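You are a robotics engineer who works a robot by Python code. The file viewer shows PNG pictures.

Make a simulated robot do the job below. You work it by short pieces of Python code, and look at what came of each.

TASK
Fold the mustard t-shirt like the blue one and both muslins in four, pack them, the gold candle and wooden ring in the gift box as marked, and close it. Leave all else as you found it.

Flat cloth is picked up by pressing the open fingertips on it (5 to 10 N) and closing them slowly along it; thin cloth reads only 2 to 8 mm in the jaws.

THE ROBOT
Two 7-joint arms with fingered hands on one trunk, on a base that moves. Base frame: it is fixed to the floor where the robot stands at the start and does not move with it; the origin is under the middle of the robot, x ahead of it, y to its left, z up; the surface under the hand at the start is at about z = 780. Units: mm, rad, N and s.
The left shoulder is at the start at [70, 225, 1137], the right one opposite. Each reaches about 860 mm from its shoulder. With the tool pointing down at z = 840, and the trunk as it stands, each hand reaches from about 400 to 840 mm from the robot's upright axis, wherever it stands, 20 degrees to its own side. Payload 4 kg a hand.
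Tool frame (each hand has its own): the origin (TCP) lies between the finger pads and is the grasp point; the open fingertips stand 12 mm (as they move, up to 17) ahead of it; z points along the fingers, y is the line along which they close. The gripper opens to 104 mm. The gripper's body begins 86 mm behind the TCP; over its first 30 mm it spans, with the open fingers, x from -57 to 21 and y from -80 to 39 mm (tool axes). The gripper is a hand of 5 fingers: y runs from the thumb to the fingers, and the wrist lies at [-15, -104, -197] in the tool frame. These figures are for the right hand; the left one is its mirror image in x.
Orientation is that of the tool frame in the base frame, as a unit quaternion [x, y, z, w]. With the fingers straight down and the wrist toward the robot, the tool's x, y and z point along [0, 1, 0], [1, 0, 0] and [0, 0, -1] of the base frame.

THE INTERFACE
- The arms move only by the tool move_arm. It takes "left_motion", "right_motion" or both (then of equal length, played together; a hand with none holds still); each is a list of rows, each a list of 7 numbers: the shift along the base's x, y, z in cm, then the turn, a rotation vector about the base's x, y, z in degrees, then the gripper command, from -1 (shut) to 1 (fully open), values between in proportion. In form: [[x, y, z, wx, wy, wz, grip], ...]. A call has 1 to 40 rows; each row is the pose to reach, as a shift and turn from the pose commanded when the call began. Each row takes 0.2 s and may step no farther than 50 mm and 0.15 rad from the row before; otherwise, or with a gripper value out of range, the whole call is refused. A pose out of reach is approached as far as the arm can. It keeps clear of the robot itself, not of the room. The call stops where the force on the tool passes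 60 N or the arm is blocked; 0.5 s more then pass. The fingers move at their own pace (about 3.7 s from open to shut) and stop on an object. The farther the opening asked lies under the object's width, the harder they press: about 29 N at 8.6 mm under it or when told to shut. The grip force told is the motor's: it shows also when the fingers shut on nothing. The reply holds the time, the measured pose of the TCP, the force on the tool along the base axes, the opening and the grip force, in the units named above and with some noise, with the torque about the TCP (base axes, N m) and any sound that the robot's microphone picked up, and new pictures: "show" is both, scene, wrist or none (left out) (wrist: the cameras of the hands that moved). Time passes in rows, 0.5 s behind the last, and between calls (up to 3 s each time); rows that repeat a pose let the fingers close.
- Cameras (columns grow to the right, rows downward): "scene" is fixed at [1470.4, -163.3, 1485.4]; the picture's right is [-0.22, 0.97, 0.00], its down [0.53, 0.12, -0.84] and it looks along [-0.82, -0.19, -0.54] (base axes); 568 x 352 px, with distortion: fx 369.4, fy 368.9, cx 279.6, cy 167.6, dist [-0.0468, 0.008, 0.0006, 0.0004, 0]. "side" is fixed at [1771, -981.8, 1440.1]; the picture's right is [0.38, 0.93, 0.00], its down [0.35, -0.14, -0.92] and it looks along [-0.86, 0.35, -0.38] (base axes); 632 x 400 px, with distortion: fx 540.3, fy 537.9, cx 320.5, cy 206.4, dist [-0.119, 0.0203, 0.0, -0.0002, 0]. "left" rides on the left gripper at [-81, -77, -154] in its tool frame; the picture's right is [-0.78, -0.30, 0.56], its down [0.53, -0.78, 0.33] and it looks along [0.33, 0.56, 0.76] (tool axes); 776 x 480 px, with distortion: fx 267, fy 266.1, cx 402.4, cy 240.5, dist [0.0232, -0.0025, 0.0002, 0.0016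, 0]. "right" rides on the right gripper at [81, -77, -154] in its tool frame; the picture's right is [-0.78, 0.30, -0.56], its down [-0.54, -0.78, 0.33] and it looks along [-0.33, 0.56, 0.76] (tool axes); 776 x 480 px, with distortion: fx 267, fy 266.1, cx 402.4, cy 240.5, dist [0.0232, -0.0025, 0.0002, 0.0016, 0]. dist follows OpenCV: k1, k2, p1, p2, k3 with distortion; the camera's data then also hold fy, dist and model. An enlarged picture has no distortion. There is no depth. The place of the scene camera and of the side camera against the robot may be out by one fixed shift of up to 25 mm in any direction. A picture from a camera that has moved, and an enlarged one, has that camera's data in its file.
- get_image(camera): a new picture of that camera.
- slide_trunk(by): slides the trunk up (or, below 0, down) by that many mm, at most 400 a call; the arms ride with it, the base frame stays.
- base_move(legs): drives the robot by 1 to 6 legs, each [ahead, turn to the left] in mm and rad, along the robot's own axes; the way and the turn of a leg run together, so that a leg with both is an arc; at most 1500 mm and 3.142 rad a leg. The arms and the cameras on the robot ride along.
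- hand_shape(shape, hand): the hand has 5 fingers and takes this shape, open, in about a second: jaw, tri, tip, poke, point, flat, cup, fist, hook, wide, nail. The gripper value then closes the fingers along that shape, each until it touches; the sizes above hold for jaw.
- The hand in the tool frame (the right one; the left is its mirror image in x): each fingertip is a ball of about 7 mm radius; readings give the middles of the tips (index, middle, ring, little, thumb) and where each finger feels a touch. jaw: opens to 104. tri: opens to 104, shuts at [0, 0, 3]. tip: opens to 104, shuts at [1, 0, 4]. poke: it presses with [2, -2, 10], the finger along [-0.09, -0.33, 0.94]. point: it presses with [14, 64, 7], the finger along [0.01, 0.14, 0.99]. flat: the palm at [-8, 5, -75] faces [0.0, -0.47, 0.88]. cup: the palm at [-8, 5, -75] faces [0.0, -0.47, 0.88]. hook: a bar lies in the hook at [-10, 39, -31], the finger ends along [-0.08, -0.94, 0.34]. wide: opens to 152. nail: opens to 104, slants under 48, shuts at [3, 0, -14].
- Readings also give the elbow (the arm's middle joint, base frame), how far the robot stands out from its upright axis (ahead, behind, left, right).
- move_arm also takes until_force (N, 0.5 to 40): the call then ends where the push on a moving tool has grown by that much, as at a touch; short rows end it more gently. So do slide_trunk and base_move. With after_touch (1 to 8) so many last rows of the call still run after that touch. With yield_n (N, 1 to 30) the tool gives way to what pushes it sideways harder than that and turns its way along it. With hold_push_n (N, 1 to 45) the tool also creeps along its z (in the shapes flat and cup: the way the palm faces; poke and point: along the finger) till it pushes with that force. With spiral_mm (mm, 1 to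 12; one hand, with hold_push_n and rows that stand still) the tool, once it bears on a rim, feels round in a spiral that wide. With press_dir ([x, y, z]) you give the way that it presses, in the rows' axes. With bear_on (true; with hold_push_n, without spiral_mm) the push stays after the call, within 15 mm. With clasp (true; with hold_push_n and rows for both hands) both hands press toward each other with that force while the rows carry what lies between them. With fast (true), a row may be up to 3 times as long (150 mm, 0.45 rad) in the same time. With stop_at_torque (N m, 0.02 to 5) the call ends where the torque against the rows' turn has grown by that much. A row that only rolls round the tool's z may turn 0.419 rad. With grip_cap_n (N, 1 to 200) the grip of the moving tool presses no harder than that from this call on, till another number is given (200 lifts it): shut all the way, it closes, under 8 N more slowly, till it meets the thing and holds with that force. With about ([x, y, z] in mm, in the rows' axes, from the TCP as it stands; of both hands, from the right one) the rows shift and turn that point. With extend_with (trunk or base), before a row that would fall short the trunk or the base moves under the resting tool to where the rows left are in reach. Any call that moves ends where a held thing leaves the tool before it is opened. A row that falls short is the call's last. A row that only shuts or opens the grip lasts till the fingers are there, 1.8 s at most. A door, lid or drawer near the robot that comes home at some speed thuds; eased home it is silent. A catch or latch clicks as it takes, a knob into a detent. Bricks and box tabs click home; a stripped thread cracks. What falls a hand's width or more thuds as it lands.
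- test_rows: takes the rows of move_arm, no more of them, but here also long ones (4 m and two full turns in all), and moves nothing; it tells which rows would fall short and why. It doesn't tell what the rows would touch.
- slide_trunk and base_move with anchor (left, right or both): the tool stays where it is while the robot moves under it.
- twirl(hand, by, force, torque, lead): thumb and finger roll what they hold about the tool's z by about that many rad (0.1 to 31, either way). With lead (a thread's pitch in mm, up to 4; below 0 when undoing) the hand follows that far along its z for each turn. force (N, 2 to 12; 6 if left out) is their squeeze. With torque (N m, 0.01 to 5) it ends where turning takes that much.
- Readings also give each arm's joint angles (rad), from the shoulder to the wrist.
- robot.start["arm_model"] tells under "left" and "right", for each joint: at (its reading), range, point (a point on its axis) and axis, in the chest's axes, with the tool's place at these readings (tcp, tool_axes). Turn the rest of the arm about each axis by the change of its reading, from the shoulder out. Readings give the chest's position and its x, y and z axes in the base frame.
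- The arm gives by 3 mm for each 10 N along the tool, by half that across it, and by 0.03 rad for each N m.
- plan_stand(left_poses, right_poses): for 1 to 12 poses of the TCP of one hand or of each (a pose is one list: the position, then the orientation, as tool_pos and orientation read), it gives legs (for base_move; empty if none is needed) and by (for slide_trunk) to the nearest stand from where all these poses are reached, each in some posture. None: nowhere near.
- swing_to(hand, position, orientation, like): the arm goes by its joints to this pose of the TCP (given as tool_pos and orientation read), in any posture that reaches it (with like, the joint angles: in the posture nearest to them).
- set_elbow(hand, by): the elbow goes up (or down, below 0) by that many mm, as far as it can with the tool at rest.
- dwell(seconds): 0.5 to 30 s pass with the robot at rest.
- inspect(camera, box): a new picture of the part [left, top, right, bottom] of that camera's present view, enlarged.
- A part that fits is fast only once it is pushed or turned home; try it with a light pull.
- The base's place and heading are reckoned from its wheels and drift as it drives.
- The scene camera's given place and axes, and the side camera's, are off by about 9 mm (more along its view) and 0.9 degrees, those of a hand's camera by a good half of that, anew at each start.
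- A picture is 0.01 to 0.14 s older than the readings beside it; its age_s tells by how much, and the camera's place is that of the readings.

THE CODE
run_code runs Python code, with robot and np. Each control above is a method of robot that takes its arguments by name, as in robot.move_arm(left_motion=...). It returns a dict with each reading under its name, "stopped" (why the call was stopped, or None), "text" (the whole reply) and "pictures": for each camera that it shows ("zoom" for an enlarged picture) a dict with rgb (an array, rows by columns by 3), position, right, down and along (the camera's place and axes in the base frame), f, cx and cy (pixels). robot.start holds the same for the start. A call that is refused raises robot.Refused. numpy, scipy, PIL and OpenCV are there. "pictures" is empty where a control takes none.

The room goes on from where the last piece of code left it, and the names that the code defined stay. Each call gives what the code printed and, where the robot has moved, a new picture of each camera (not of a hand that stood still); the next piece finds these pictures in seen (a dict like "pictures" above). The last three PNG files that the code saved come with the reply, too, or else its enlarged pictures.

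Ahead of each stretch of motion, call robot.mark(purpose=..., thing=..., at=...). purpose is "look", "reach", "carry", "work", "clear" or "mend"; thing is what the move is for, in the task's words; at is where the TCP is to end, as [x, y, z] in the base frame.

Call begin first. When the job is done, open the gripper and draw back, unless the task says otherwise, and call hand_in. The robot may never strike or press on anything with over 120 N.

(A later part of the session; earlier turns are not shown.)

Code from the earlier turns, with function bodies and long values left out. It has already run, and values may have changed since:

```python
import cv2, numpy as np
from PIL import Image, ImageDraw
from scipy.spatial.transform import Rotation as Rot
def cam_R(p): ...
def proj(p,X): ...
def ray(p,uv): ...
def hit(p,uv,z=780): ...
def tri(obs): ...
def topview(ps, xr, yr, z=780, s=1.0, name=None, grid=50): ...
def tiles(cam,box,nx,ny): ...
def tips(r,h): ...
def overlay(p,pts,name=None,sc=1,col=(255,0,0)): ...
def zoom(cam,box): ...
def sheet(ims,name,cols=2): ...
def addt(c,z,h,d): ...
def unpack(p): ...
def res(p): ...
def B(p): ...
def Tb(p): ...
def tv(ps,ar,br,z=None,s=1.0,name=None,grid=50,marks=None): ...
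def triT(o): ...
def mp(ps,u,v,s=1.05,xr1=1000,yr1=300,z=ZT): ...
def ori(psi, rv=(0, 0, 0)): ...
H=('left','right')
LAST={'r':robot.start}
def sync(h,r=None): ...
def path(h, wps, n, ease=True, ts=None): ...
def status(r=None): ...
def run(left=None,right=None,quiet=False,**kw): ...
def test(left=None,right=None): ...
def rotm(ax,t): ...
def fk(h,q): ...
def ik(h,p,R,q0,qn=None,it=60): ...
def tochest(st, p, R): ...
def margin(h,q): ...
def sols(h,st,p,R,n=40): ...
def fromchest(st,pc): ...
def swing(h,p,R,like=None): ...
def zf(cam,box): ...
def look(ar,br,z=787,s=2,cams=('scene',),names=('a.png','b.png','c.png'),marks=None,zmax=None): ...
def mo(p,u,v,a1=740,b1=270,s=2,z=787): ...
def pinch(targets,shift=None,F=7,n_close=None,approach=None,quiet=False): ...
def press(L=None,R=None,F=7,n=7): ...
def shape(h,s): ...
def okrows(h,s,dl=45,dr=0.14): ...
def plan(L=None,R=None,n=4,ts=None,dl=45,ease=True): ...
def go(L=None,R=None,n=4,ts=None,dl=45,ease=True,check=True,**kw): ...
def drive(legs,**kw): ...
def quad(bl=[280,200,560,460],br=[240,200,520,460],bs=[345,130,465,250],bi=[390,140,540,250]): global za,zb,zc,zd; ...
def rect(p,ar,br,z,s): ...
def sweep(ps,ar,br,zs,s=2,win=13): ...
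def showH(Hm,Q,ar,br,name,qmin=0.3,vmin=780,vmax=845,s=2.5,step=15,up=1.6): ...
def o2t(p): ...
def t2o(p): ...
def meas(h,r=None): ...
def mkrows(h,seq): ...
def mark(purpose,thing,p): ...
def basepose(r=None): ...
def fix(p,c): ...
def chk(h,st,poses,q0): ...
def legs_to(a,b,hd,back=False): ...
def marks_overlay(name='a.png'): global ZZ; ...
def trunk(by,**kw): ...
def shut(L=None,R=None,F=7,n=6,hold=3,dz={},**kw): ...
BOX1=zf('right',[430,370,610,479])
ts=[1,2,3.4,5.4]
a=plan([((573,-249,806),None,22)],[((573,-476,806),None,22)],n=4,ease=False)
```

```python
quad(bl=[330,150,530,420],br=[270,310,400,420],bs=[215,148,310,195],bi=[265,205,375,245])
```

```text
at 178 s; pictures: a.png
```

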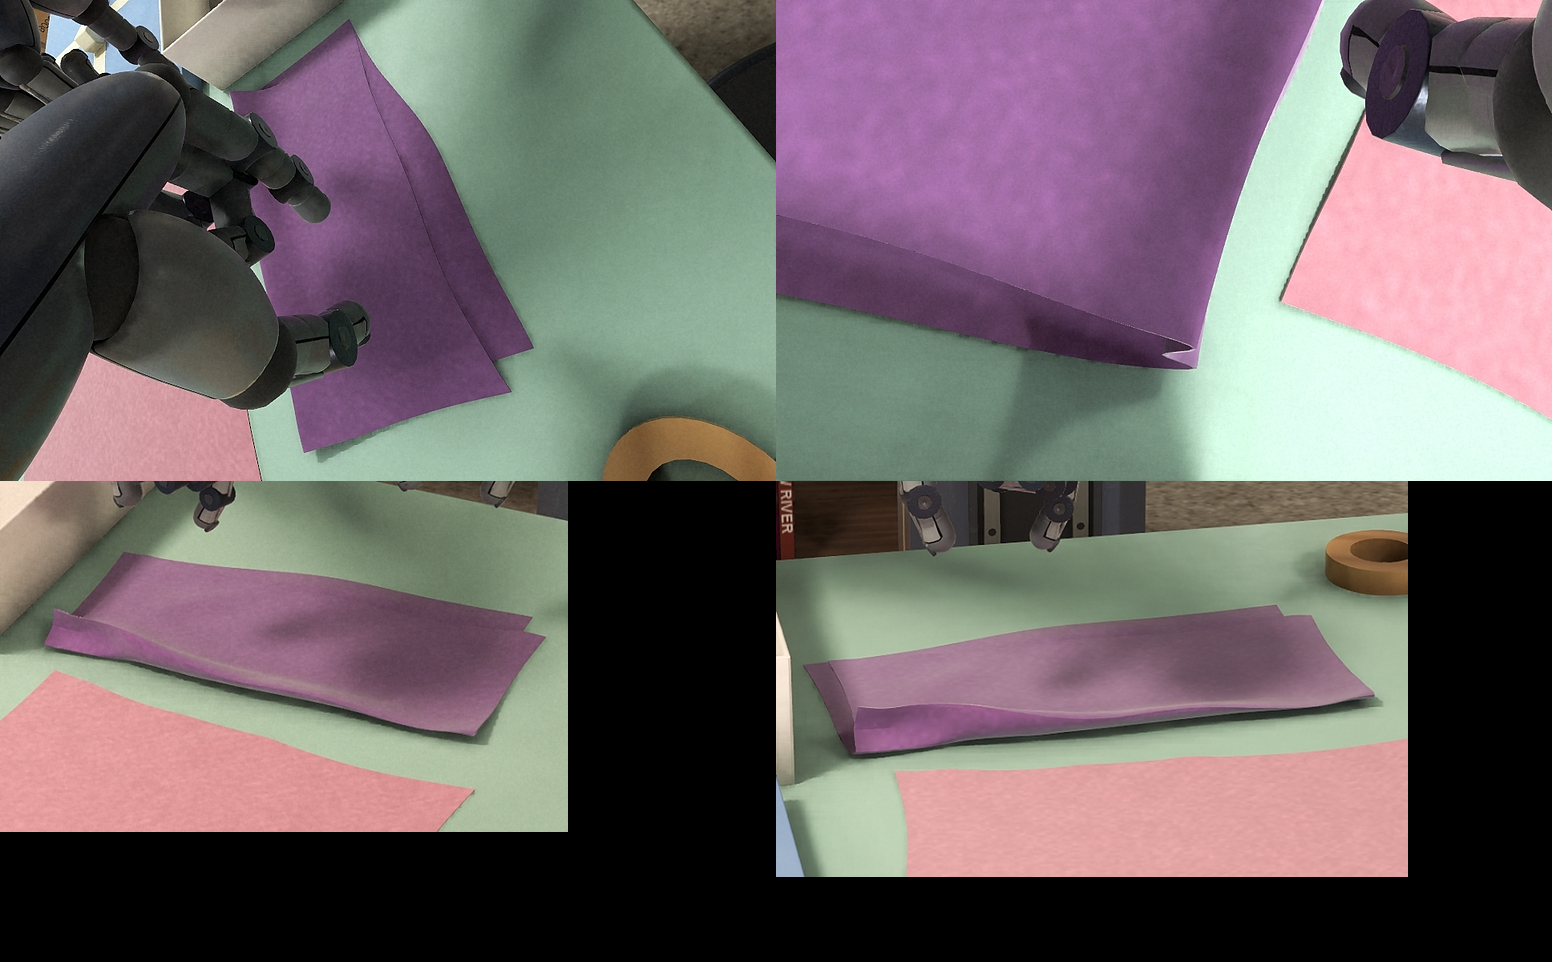

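```python
mark('reach','purple muslin',(566,-367,794))
oL=ori(-89,(0,-10,0));oR=ori(91,(0,5,0))
go([((481,-360,835),oL,34),((481,-370,802),oL,34)],[((566,-375,835),oR,34),((566,-367,804),oR,34)],n=8,quiet=True)
press(True,True,F=8,n=7);status()
r=LAST['r'];print(r['left_fingertips'],r['right_fingertips'])
quad(bl=[310,200,490,380],br=[300,200,480,380],bs=[205,100,335,200],bi=[255,150,395,245])
```

```text
t 181.6 stopped: None
left [ 482.7 -371.4  792.6] y [ 0.01 -1.    0.  ] z [ 0.18 -0.   -0.98] F [-0.6  0.7  7.2] open 35.5 grip 0.1 err [ 1.7 -1.4  0. ] elb [ 427.   40. 1025.]
right [ 565.3 -366.9  792.9] y [-0.02  1.    0.  ] z [-0.08  0.   -1.  ] F [ 0.9 -0.  10.1] open 32.8 grip 0.0 err [-0.7  0.1  0. ] elb [ 399. -704. 1035.]
[[0.1, 23.8, 3.8], [8.6, -3.7, -46.3], [24.7, -6.9, -55.1], [37.4, -8.0, -61.2], [0.1, -24.7, 3.2]] [[-0.8, 22.6, 3.5], [-8.5, -3.6, -48.0], [-25.0, -6.3, -54.2], [-36.0, -8.4, -62.6], [-0.4, -24.9, 3.2]]
at 182 s; pictures: scene, right, left, side, a.png
```

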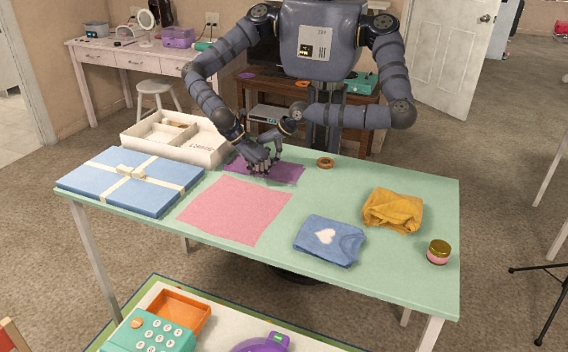

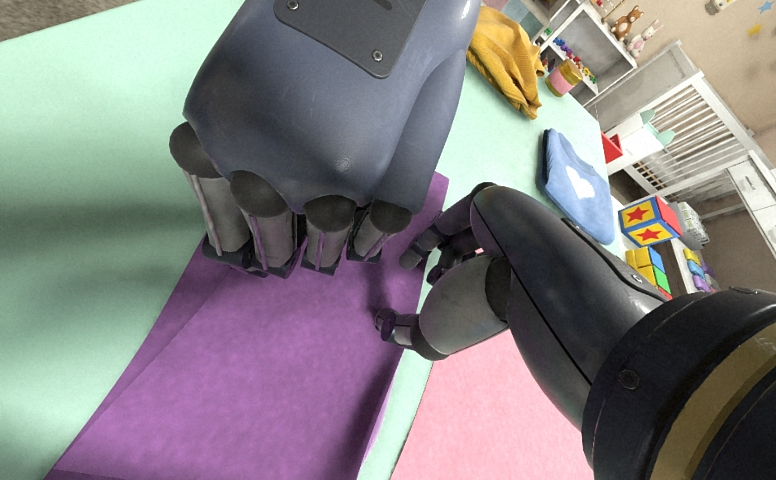

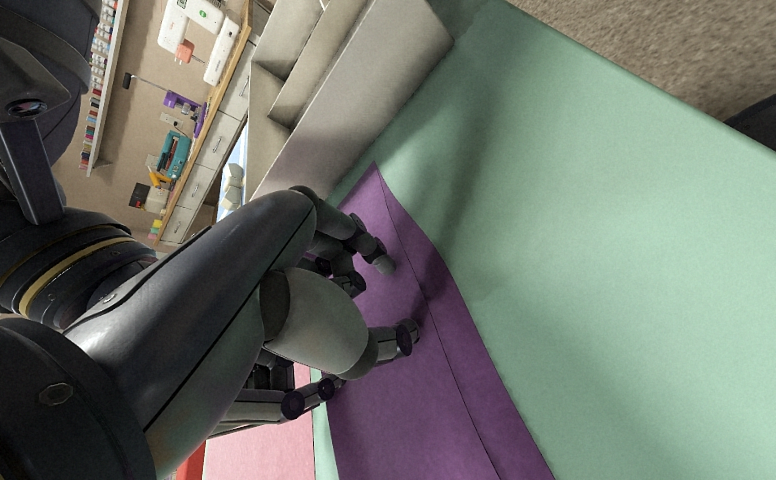

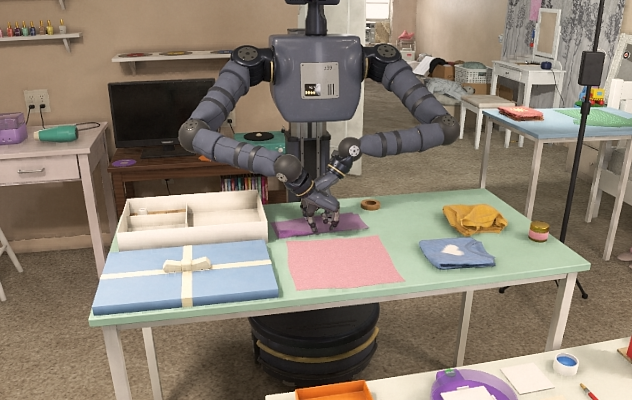

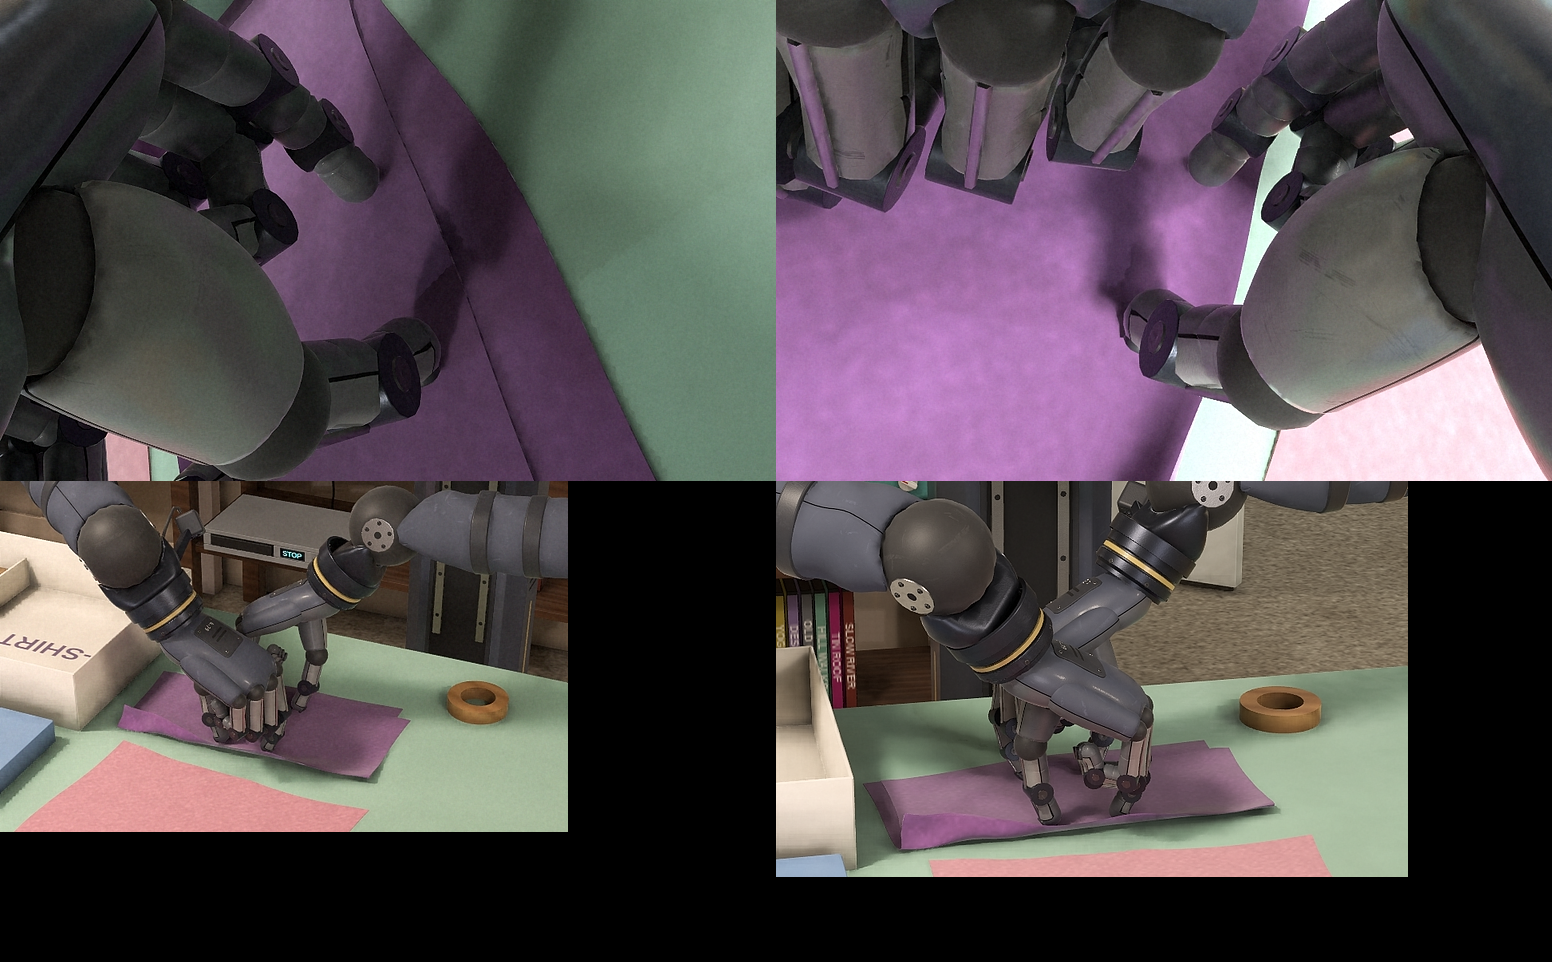

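```python
mark('work','purple muslin',(556,-400,932))
r=shut(L=(0,0,0),R=(0,0,0),n=9,F=8,grip_cap_n=14)
print(LAST['r']['left_fingertips'],LAST['r']['right_fingertips'])
if not r['stopped']:
    go([((480,-372,830),),((469,-403,932),)],[((566,-368,830),),((556,-400,932),)],n=10)
quad(bl=[300,100,700,479],br=[100,100,500,479],bs=[205,100,335,200],bi=[255,140,395,245])
```

```text
t 186.0 stopped: None
left [ 483.2 -371.5  791. ] y [ 0.01 -1.    0.01] z [ 0.17 -0.   -0.98] F [ 0.3 -0.2  8.6] open 14.2 grip 14.7 err [ 2.2 -1.5  3.4] elb [ 427.   40. 1024.]
right [ 564.7 -367.1  791.6] y [-0.02  1.    0.  ] z [-0.08  0.   -1.  ] F [2.3 0.4 7.2] open 9.6 grip 13.9 err [-1.3 -0.1  2.9] elb [ 398. -703. 1034.]
[[-0.9, 8.3, 2.0], [8.1, -2.2, -58.1], [25.3, -4.3, -66.6], [36.8, -5.1, -71.3], [-0.2, -6.7, 0.9]] [[2.9, 7.6, 2.6], [-7.7, -2.9, -58.8], [-25.8, -4.2, -65.4], [-37.2, -4.5, -69.3], [0.8, -7.2, 1.7]]
t 188.4 stopped: None
left [ 471.6 -403.5  931. ] y [ 0.01 -1.    0.  ] z [ 0.17  0.   -0.99] F [1.1 1.2 0.1] open 10.2 grip 6.2 err [ 2.6 -0.5 -1. ] elb [ 469.    7. 1082.]
right [ 554.5 -400.8  930.5] y [-0.02  1.    0.  ] z [-0.08  0.   -1.  ] F [ 0.   2.8 -0.6] open 6.2 grip 13.7 err [-1.5 -0.8 -1.5] elb [ 396. -747. 1094.]
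at 189 s; pictures: scene, right, left, side, a.png
```

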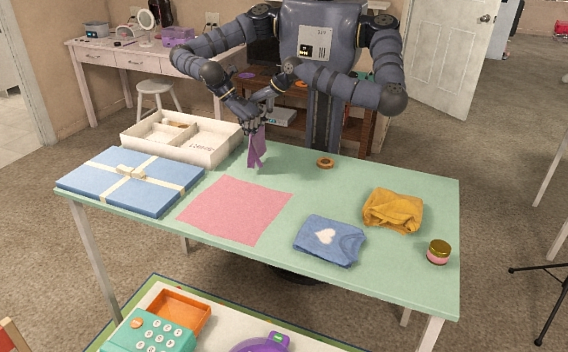

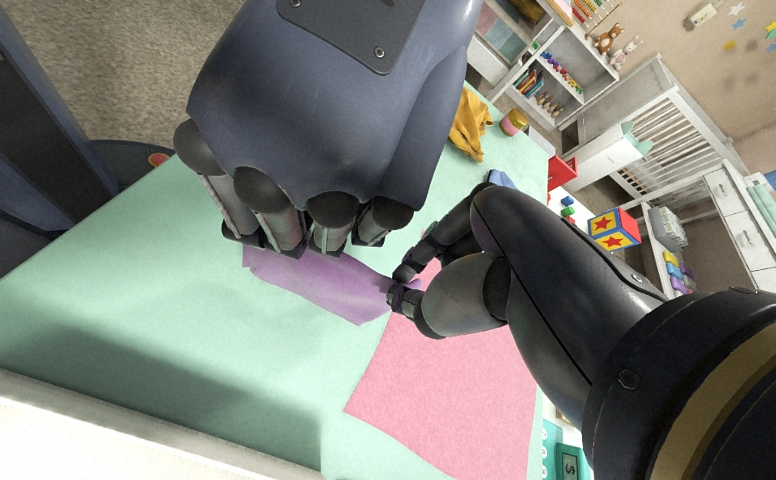

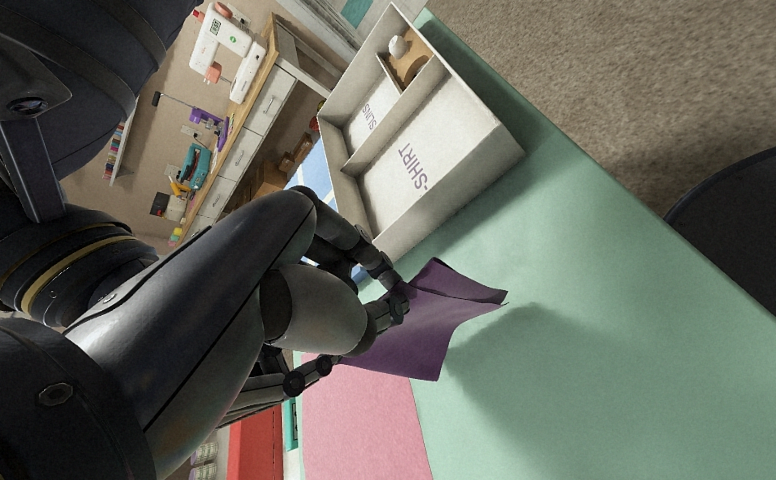

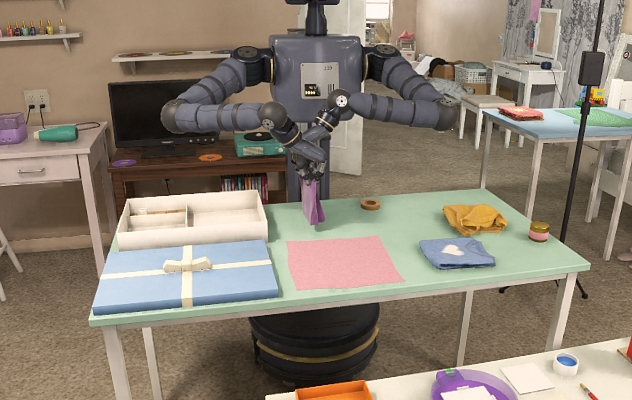

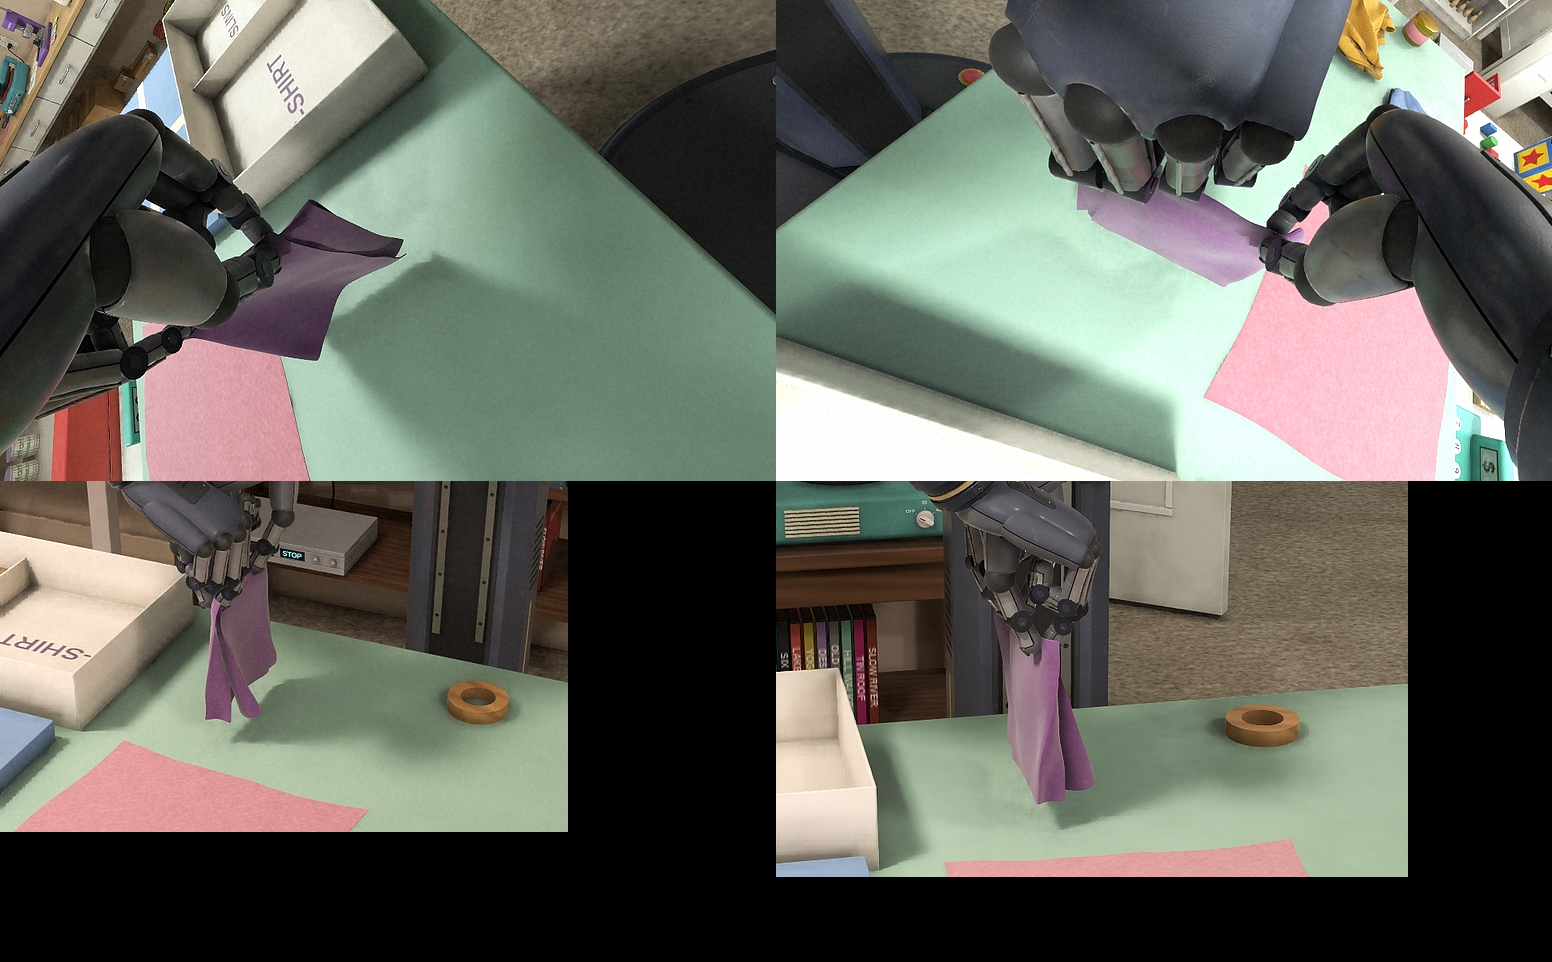

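```python
mark('work','purple muslin',(545,-388,805))
def rl(R,d): return Rot.from_rotvec(np.radians([d,0,0]))*R
ts=[3,4.2,5.3,6.6,8.6]
go([((462,-270,934),),((460,-243,922),),((460,-272,900),rl(oL,8)),((460,-320,862),rl(oL,18)),((460,-391,805),rl(oL,30))],[((547,-267,934),),((545,-240,922),),((545,-269,900),rl(oR,6)),((545,-317,862),rl(oR,15)),((545,-388,805),rl(oR,25))],n=26,ts=ts)
quad(bl=[300,100,700,479],br=[100,100,500,479],bs=[205,110,335,200],bi=[255,150,395,245])
```

```text
t 194.6 stopped: None
left [ 463.2 -391.2  803.3] y [ 0.02 -0.87 -0.5 ] z [ 0.17  0.49 -0.85] F [-0.8  0.7 -0.8] open 10.2 grip 5.8 err [ 3.2 -0.2 -1.7] elb [ 471.  -91. 1054.]
right [ 543.5 -388.8  803.6] y [-0.01  0.91  0.42] z [-0.09  0.42 -0.9 ] F [0.6 1.2 2.9] open 6.2 grip 14.1 err [-1.5 -0.8 -1.4] elb [ 329. -741.  998.]
at 195 s; pictures: scene, right, left, side, a.png
```

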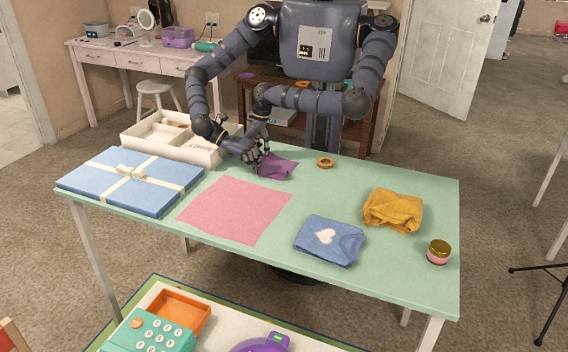

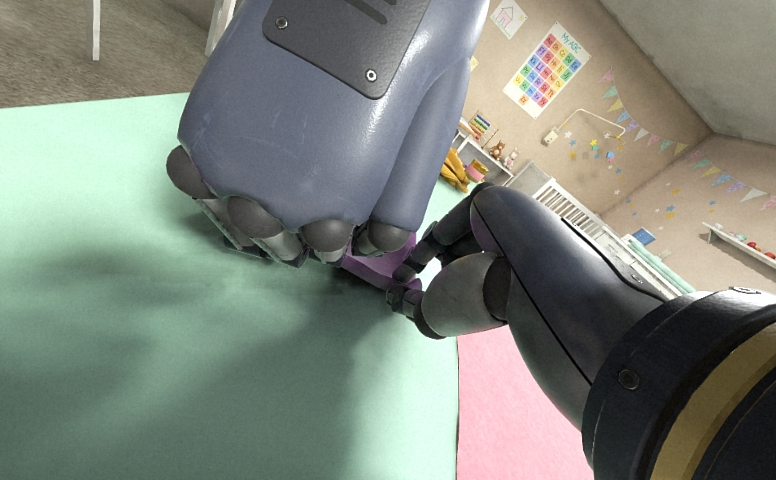

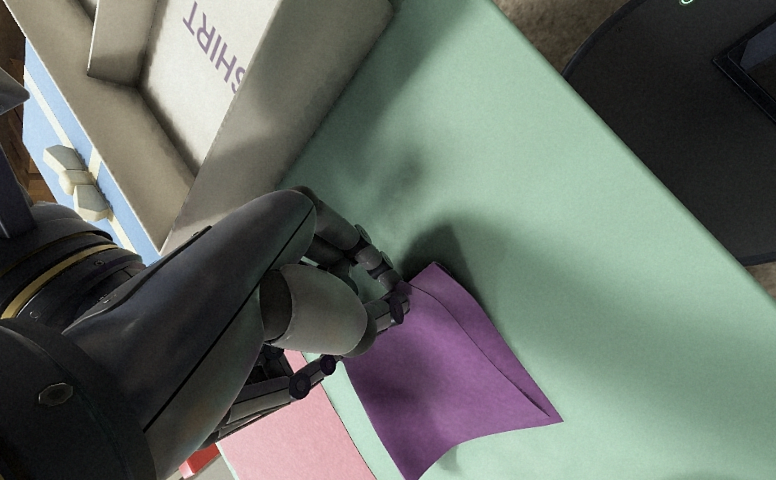

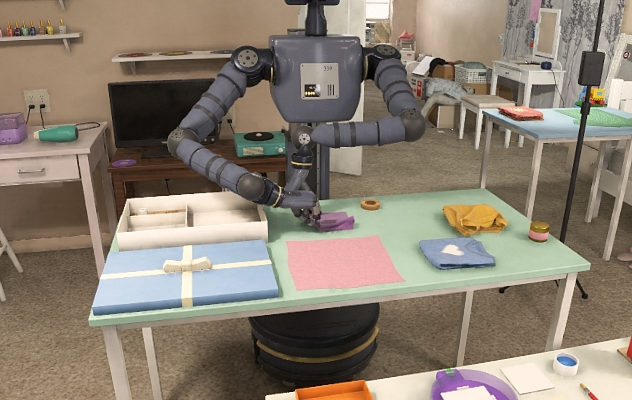

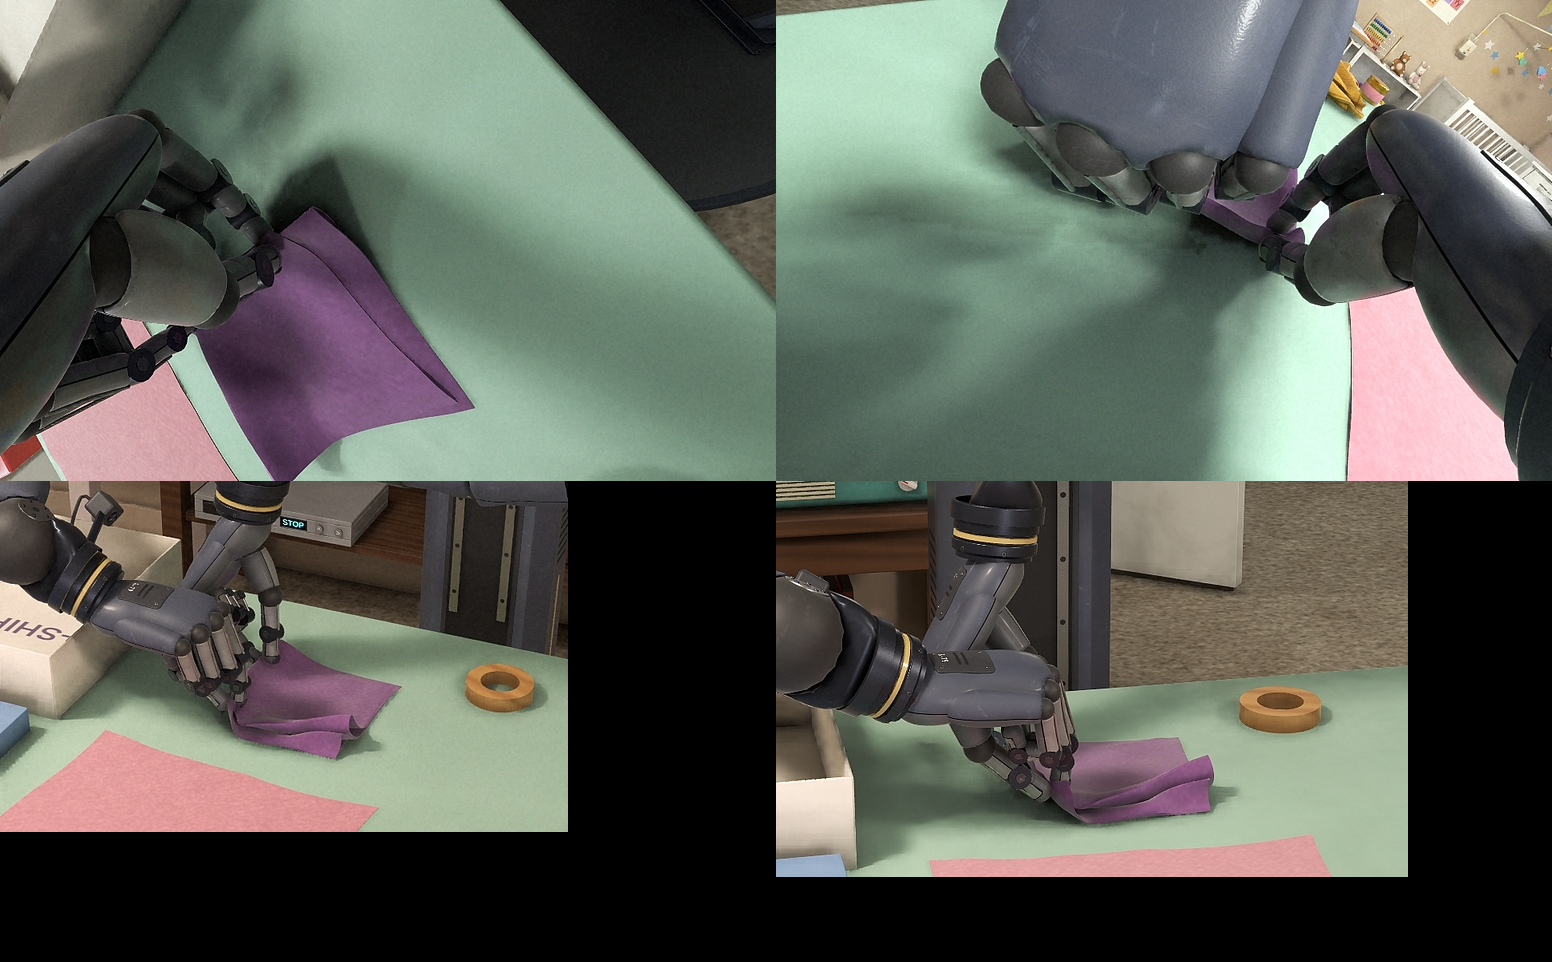

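```python
mark('clear','purple muslin',(640,-450,890))
a=plan([((460,-394,806),None,22)],[((545,-391,806),None,22)],n=4,ease=False)
run(a['left']+a['left'][-1:],a['right']+a['right'][-1:],quiet=True)
go([((458,-405,835),rl(oL,22)),((460,-370,885),rl(oL,5)),((520,-240,900),ori(-55),30)],[((548,-402,835),rl(oR,18)),((580,-420,885),rl(oR,4)),((640,-450,900),ori(55),30)],n=12,ts=[1,2.3,4])
_=look((400,640),(-460,-200),z=784,s=3,cams=('scene',),names=('b.png',))
quad(bl=[380,60,640,300],br=[100,60,400,300],bs=[235,145,315,195],bi=[295,200,375,245])
```

```text
t 199.4 stopped: None
left [ 523.1 -240.2  898.9] y [ 0.57 -0.82  0.  ] z [-0.01 -0.01 -1.  ] F [-0.3 -1.4 -0.9] open 27.4 grip 0.0 err [ 3.1 -0.2 -1.1] elb [ 377.  149. 1075.]
right [ 639.4 -450.3  898.6] y [ 0.57  0.82 -0.  ] z [-0.  0. -1.] F [0.6 0.1 0.4] open 31.7 grip 0.2 err [-0.6 -0.3 -1.4] elb [ 374. -766. 1089.]
at 199 s; pictures: scene, right, left, side, b.png, a.png
```

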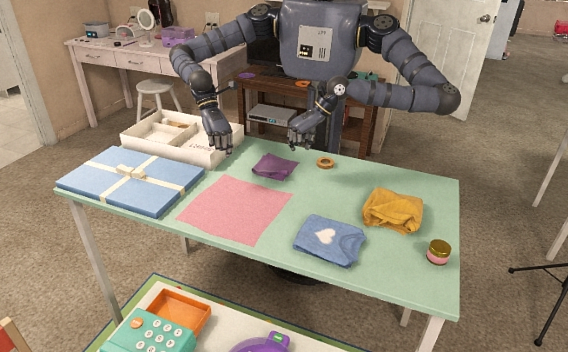

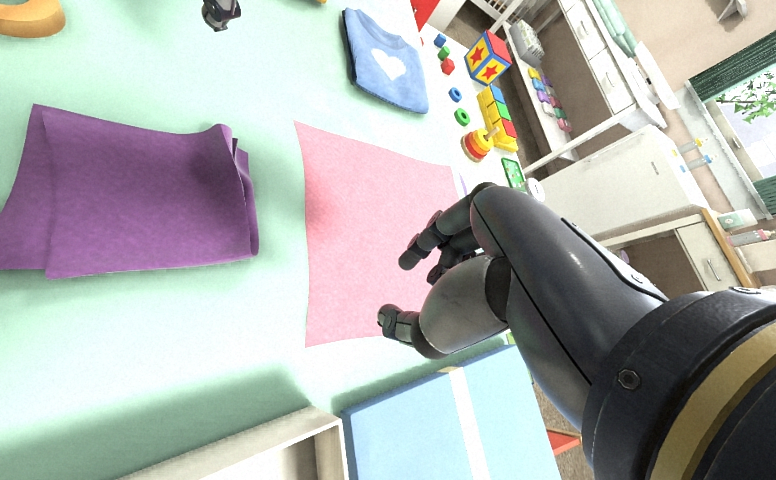

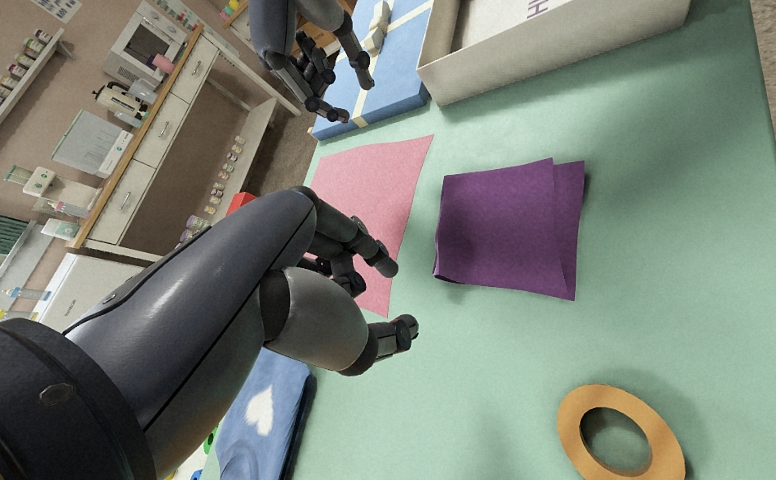

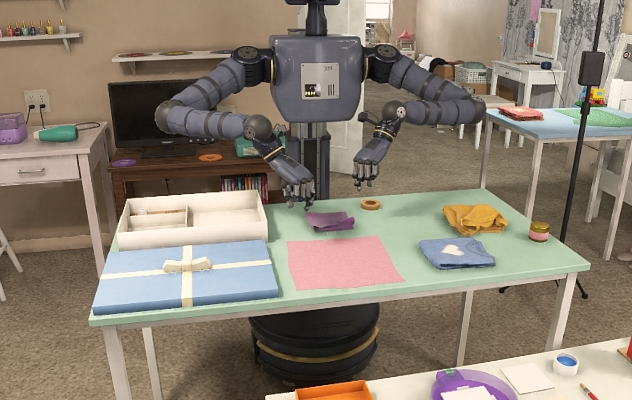

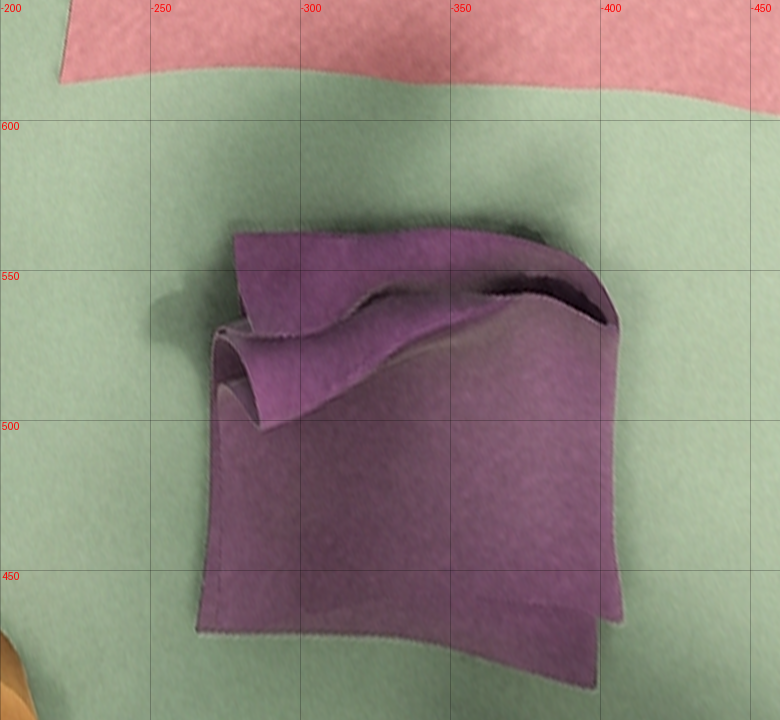

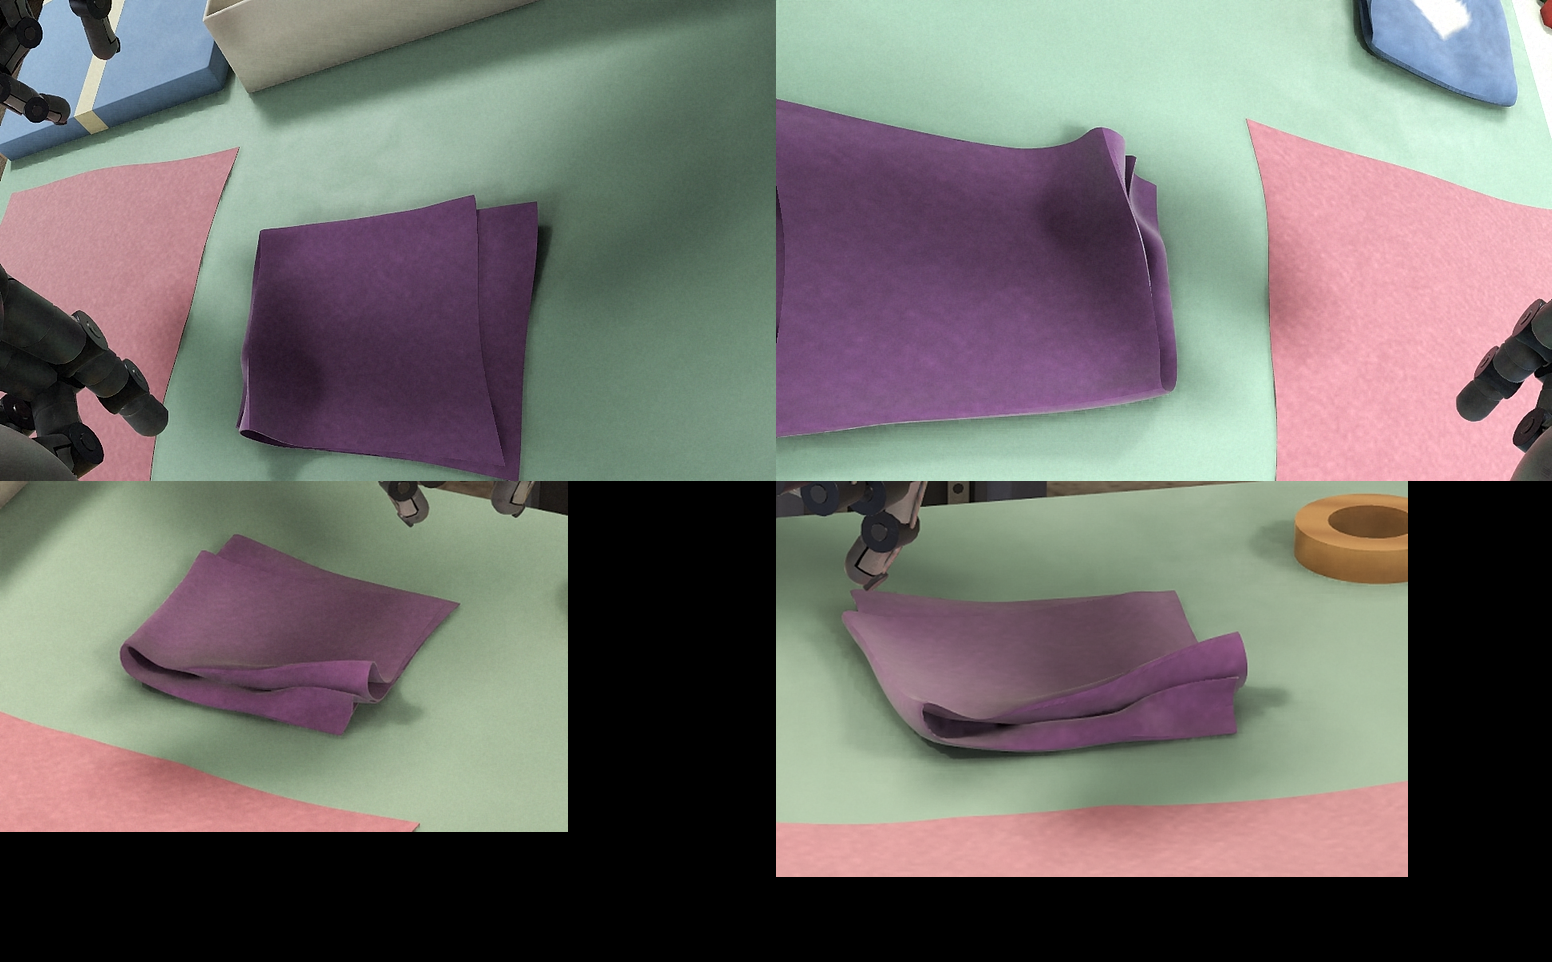

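```python
for h in H: sync(h)
mark('work','purple muslin',(549,-293,796))
go([((532,-290,840),ori(-88),18),((541,-293,815),),((549,-293,796),)],n=10,ts=[3,4,5],quiet=True)
mark('reach','pink muslin',(742,-247,830))
go([((549,-293,815),),((600,-270,870),ori(-55),26),((680,-250,880),ori(-20),30)],[((660,-460,895),ori(45)),((690,-468,890),ori(25),30),((700,-470,880),ori(15),30)],n=12,ts=[1,2.5,4])
_=look((400,900),(-520,-200),z=783,s=2,cams=('scene',),names=('b.png',))
zc=zoom('scene',[235,145,315,195]);zd=zoom('side',[295,200,375,245]);sheet([Image.fromarray(z['rgb']) for z in(zc,zd)],'a.png')
```

```text
t 204.8 stopped: None
left [ 680.1 -250.4  880. ] y [ 0.94 -0.34 -0.  ] z [-0.  0. -1.] F [-0.6  0.5  0.1] open 25.6 grip 0.0 err [ 0.1 -0.4  0. ] elb [ 432.   68. 1055.]
right [ 699.8 -470.5  880.6] y [ 0.97  0.26 -0.  ] z [-0. -0. -1.] F [-0.1  2.3  2.6] open 31.7 grip 0.1 err [-0.2 -0.5  0.6] elb [ 392. -739. 1070.]
at 205 s; pictures: scene, right, left, side, b.png, a.png
```

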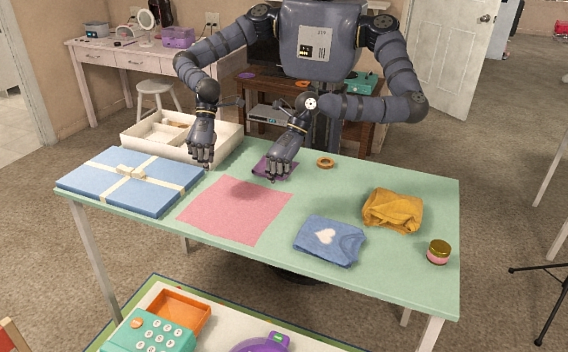

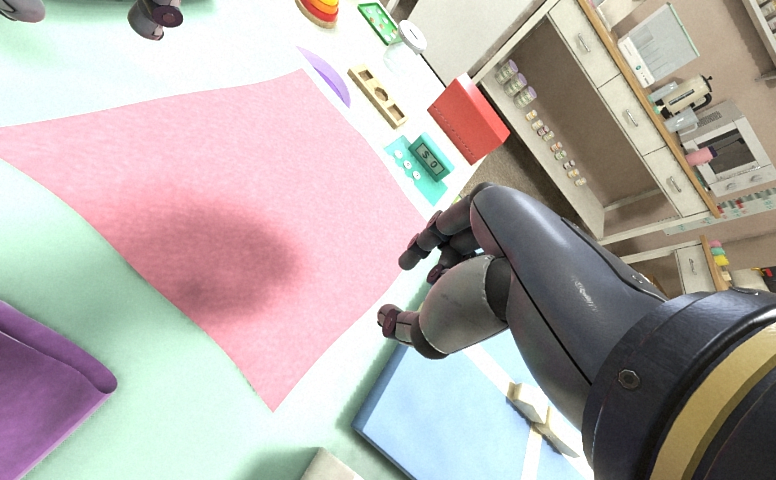

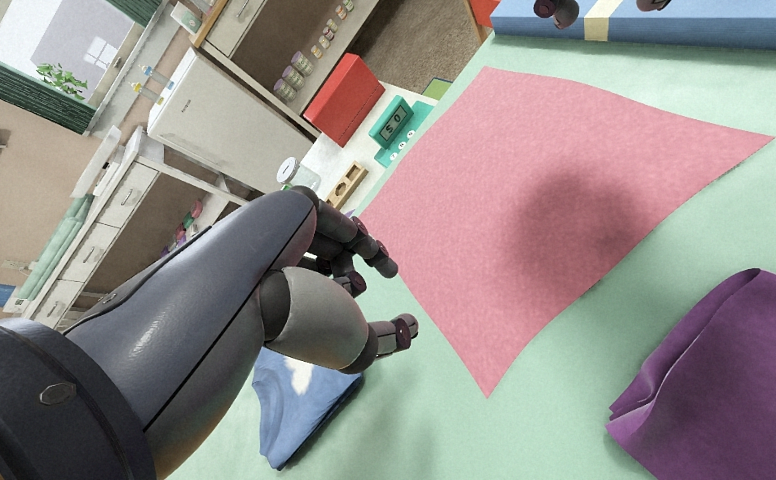

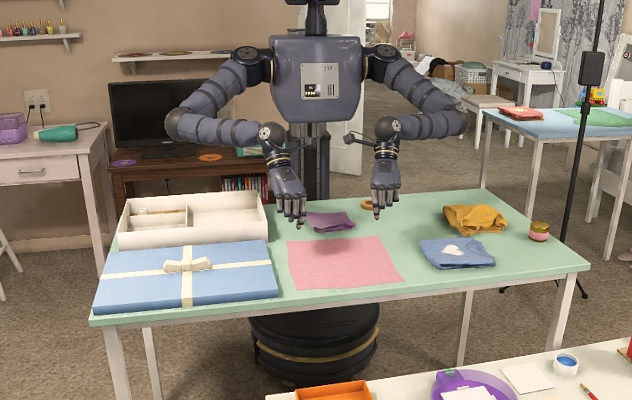

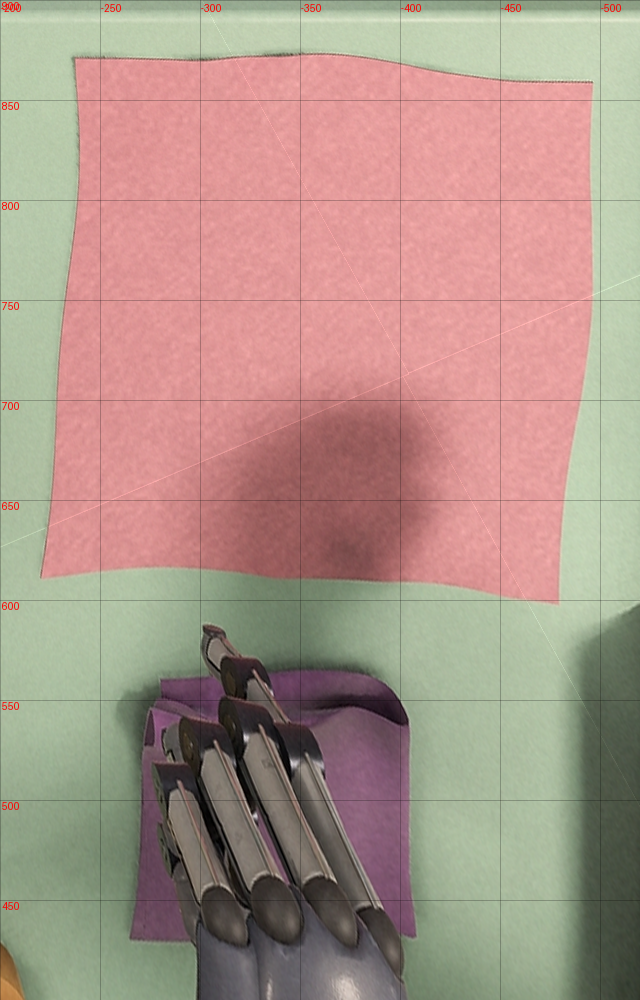

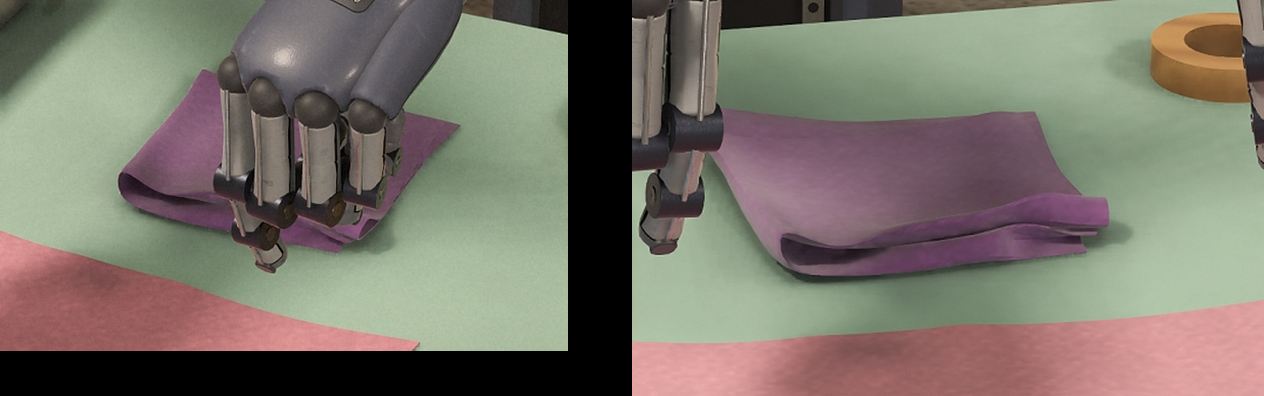

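```python
mark('reach','pink muslin',(729,-479,793))
oL=ori(-7);oR=ori(1)
go([((738,-248,830),oL,30),((742,-247,801),oL,30)],[((727,-478,830),oR,30),((729,-479,801),oR,30)],n=8,quiet=True)
press(True,True,F=8,n=7);status()
r=LAST['r'];print(r['left_fingertips'],r['right_fingertips'])
quad(bl=[310,200,490,380],br=[300,200,480,380],bs=[165,130,305,255],bi=[270,180,420,300])
```

```text
t 208.9 stopped: None
left [ 741.9 -247.1  792.6] y [ 0.99 -0.12  0.  ] z [ 0.01  0.01 -1.  ] F [0.7 0.6 7. ] open 30.7 grip 0.0 err [-0.1 -0.1  0. ] elb [ 439.   12. 1023.]
right [ 727.6 -478.9  791.8] y [ 1.    0.02 -0.  ] z [-0.  0. -1.] F [-0.5  0.3  6.6] open 26.1 grip 2.0 err [-1.4  0.1  0. ] elb [ 396. -702. 1027.]
[[0.1, 21.6, 4.0], [9.2, -3.7, -46.5], [24.8, -7.3, -54.9], [37.1, -8.3, -62.1], [0.6, -21.7, 2.2]] [[1.3, 15.5, 3.3], [-7.6, -4.2, -51.7], [-25.2, -6.6, -57.9], [-35.7, -8.2, -65.0], [0.1, -17.1, 2.0]]
at 209 s; pictures: scene, right, left, side, a.png
```

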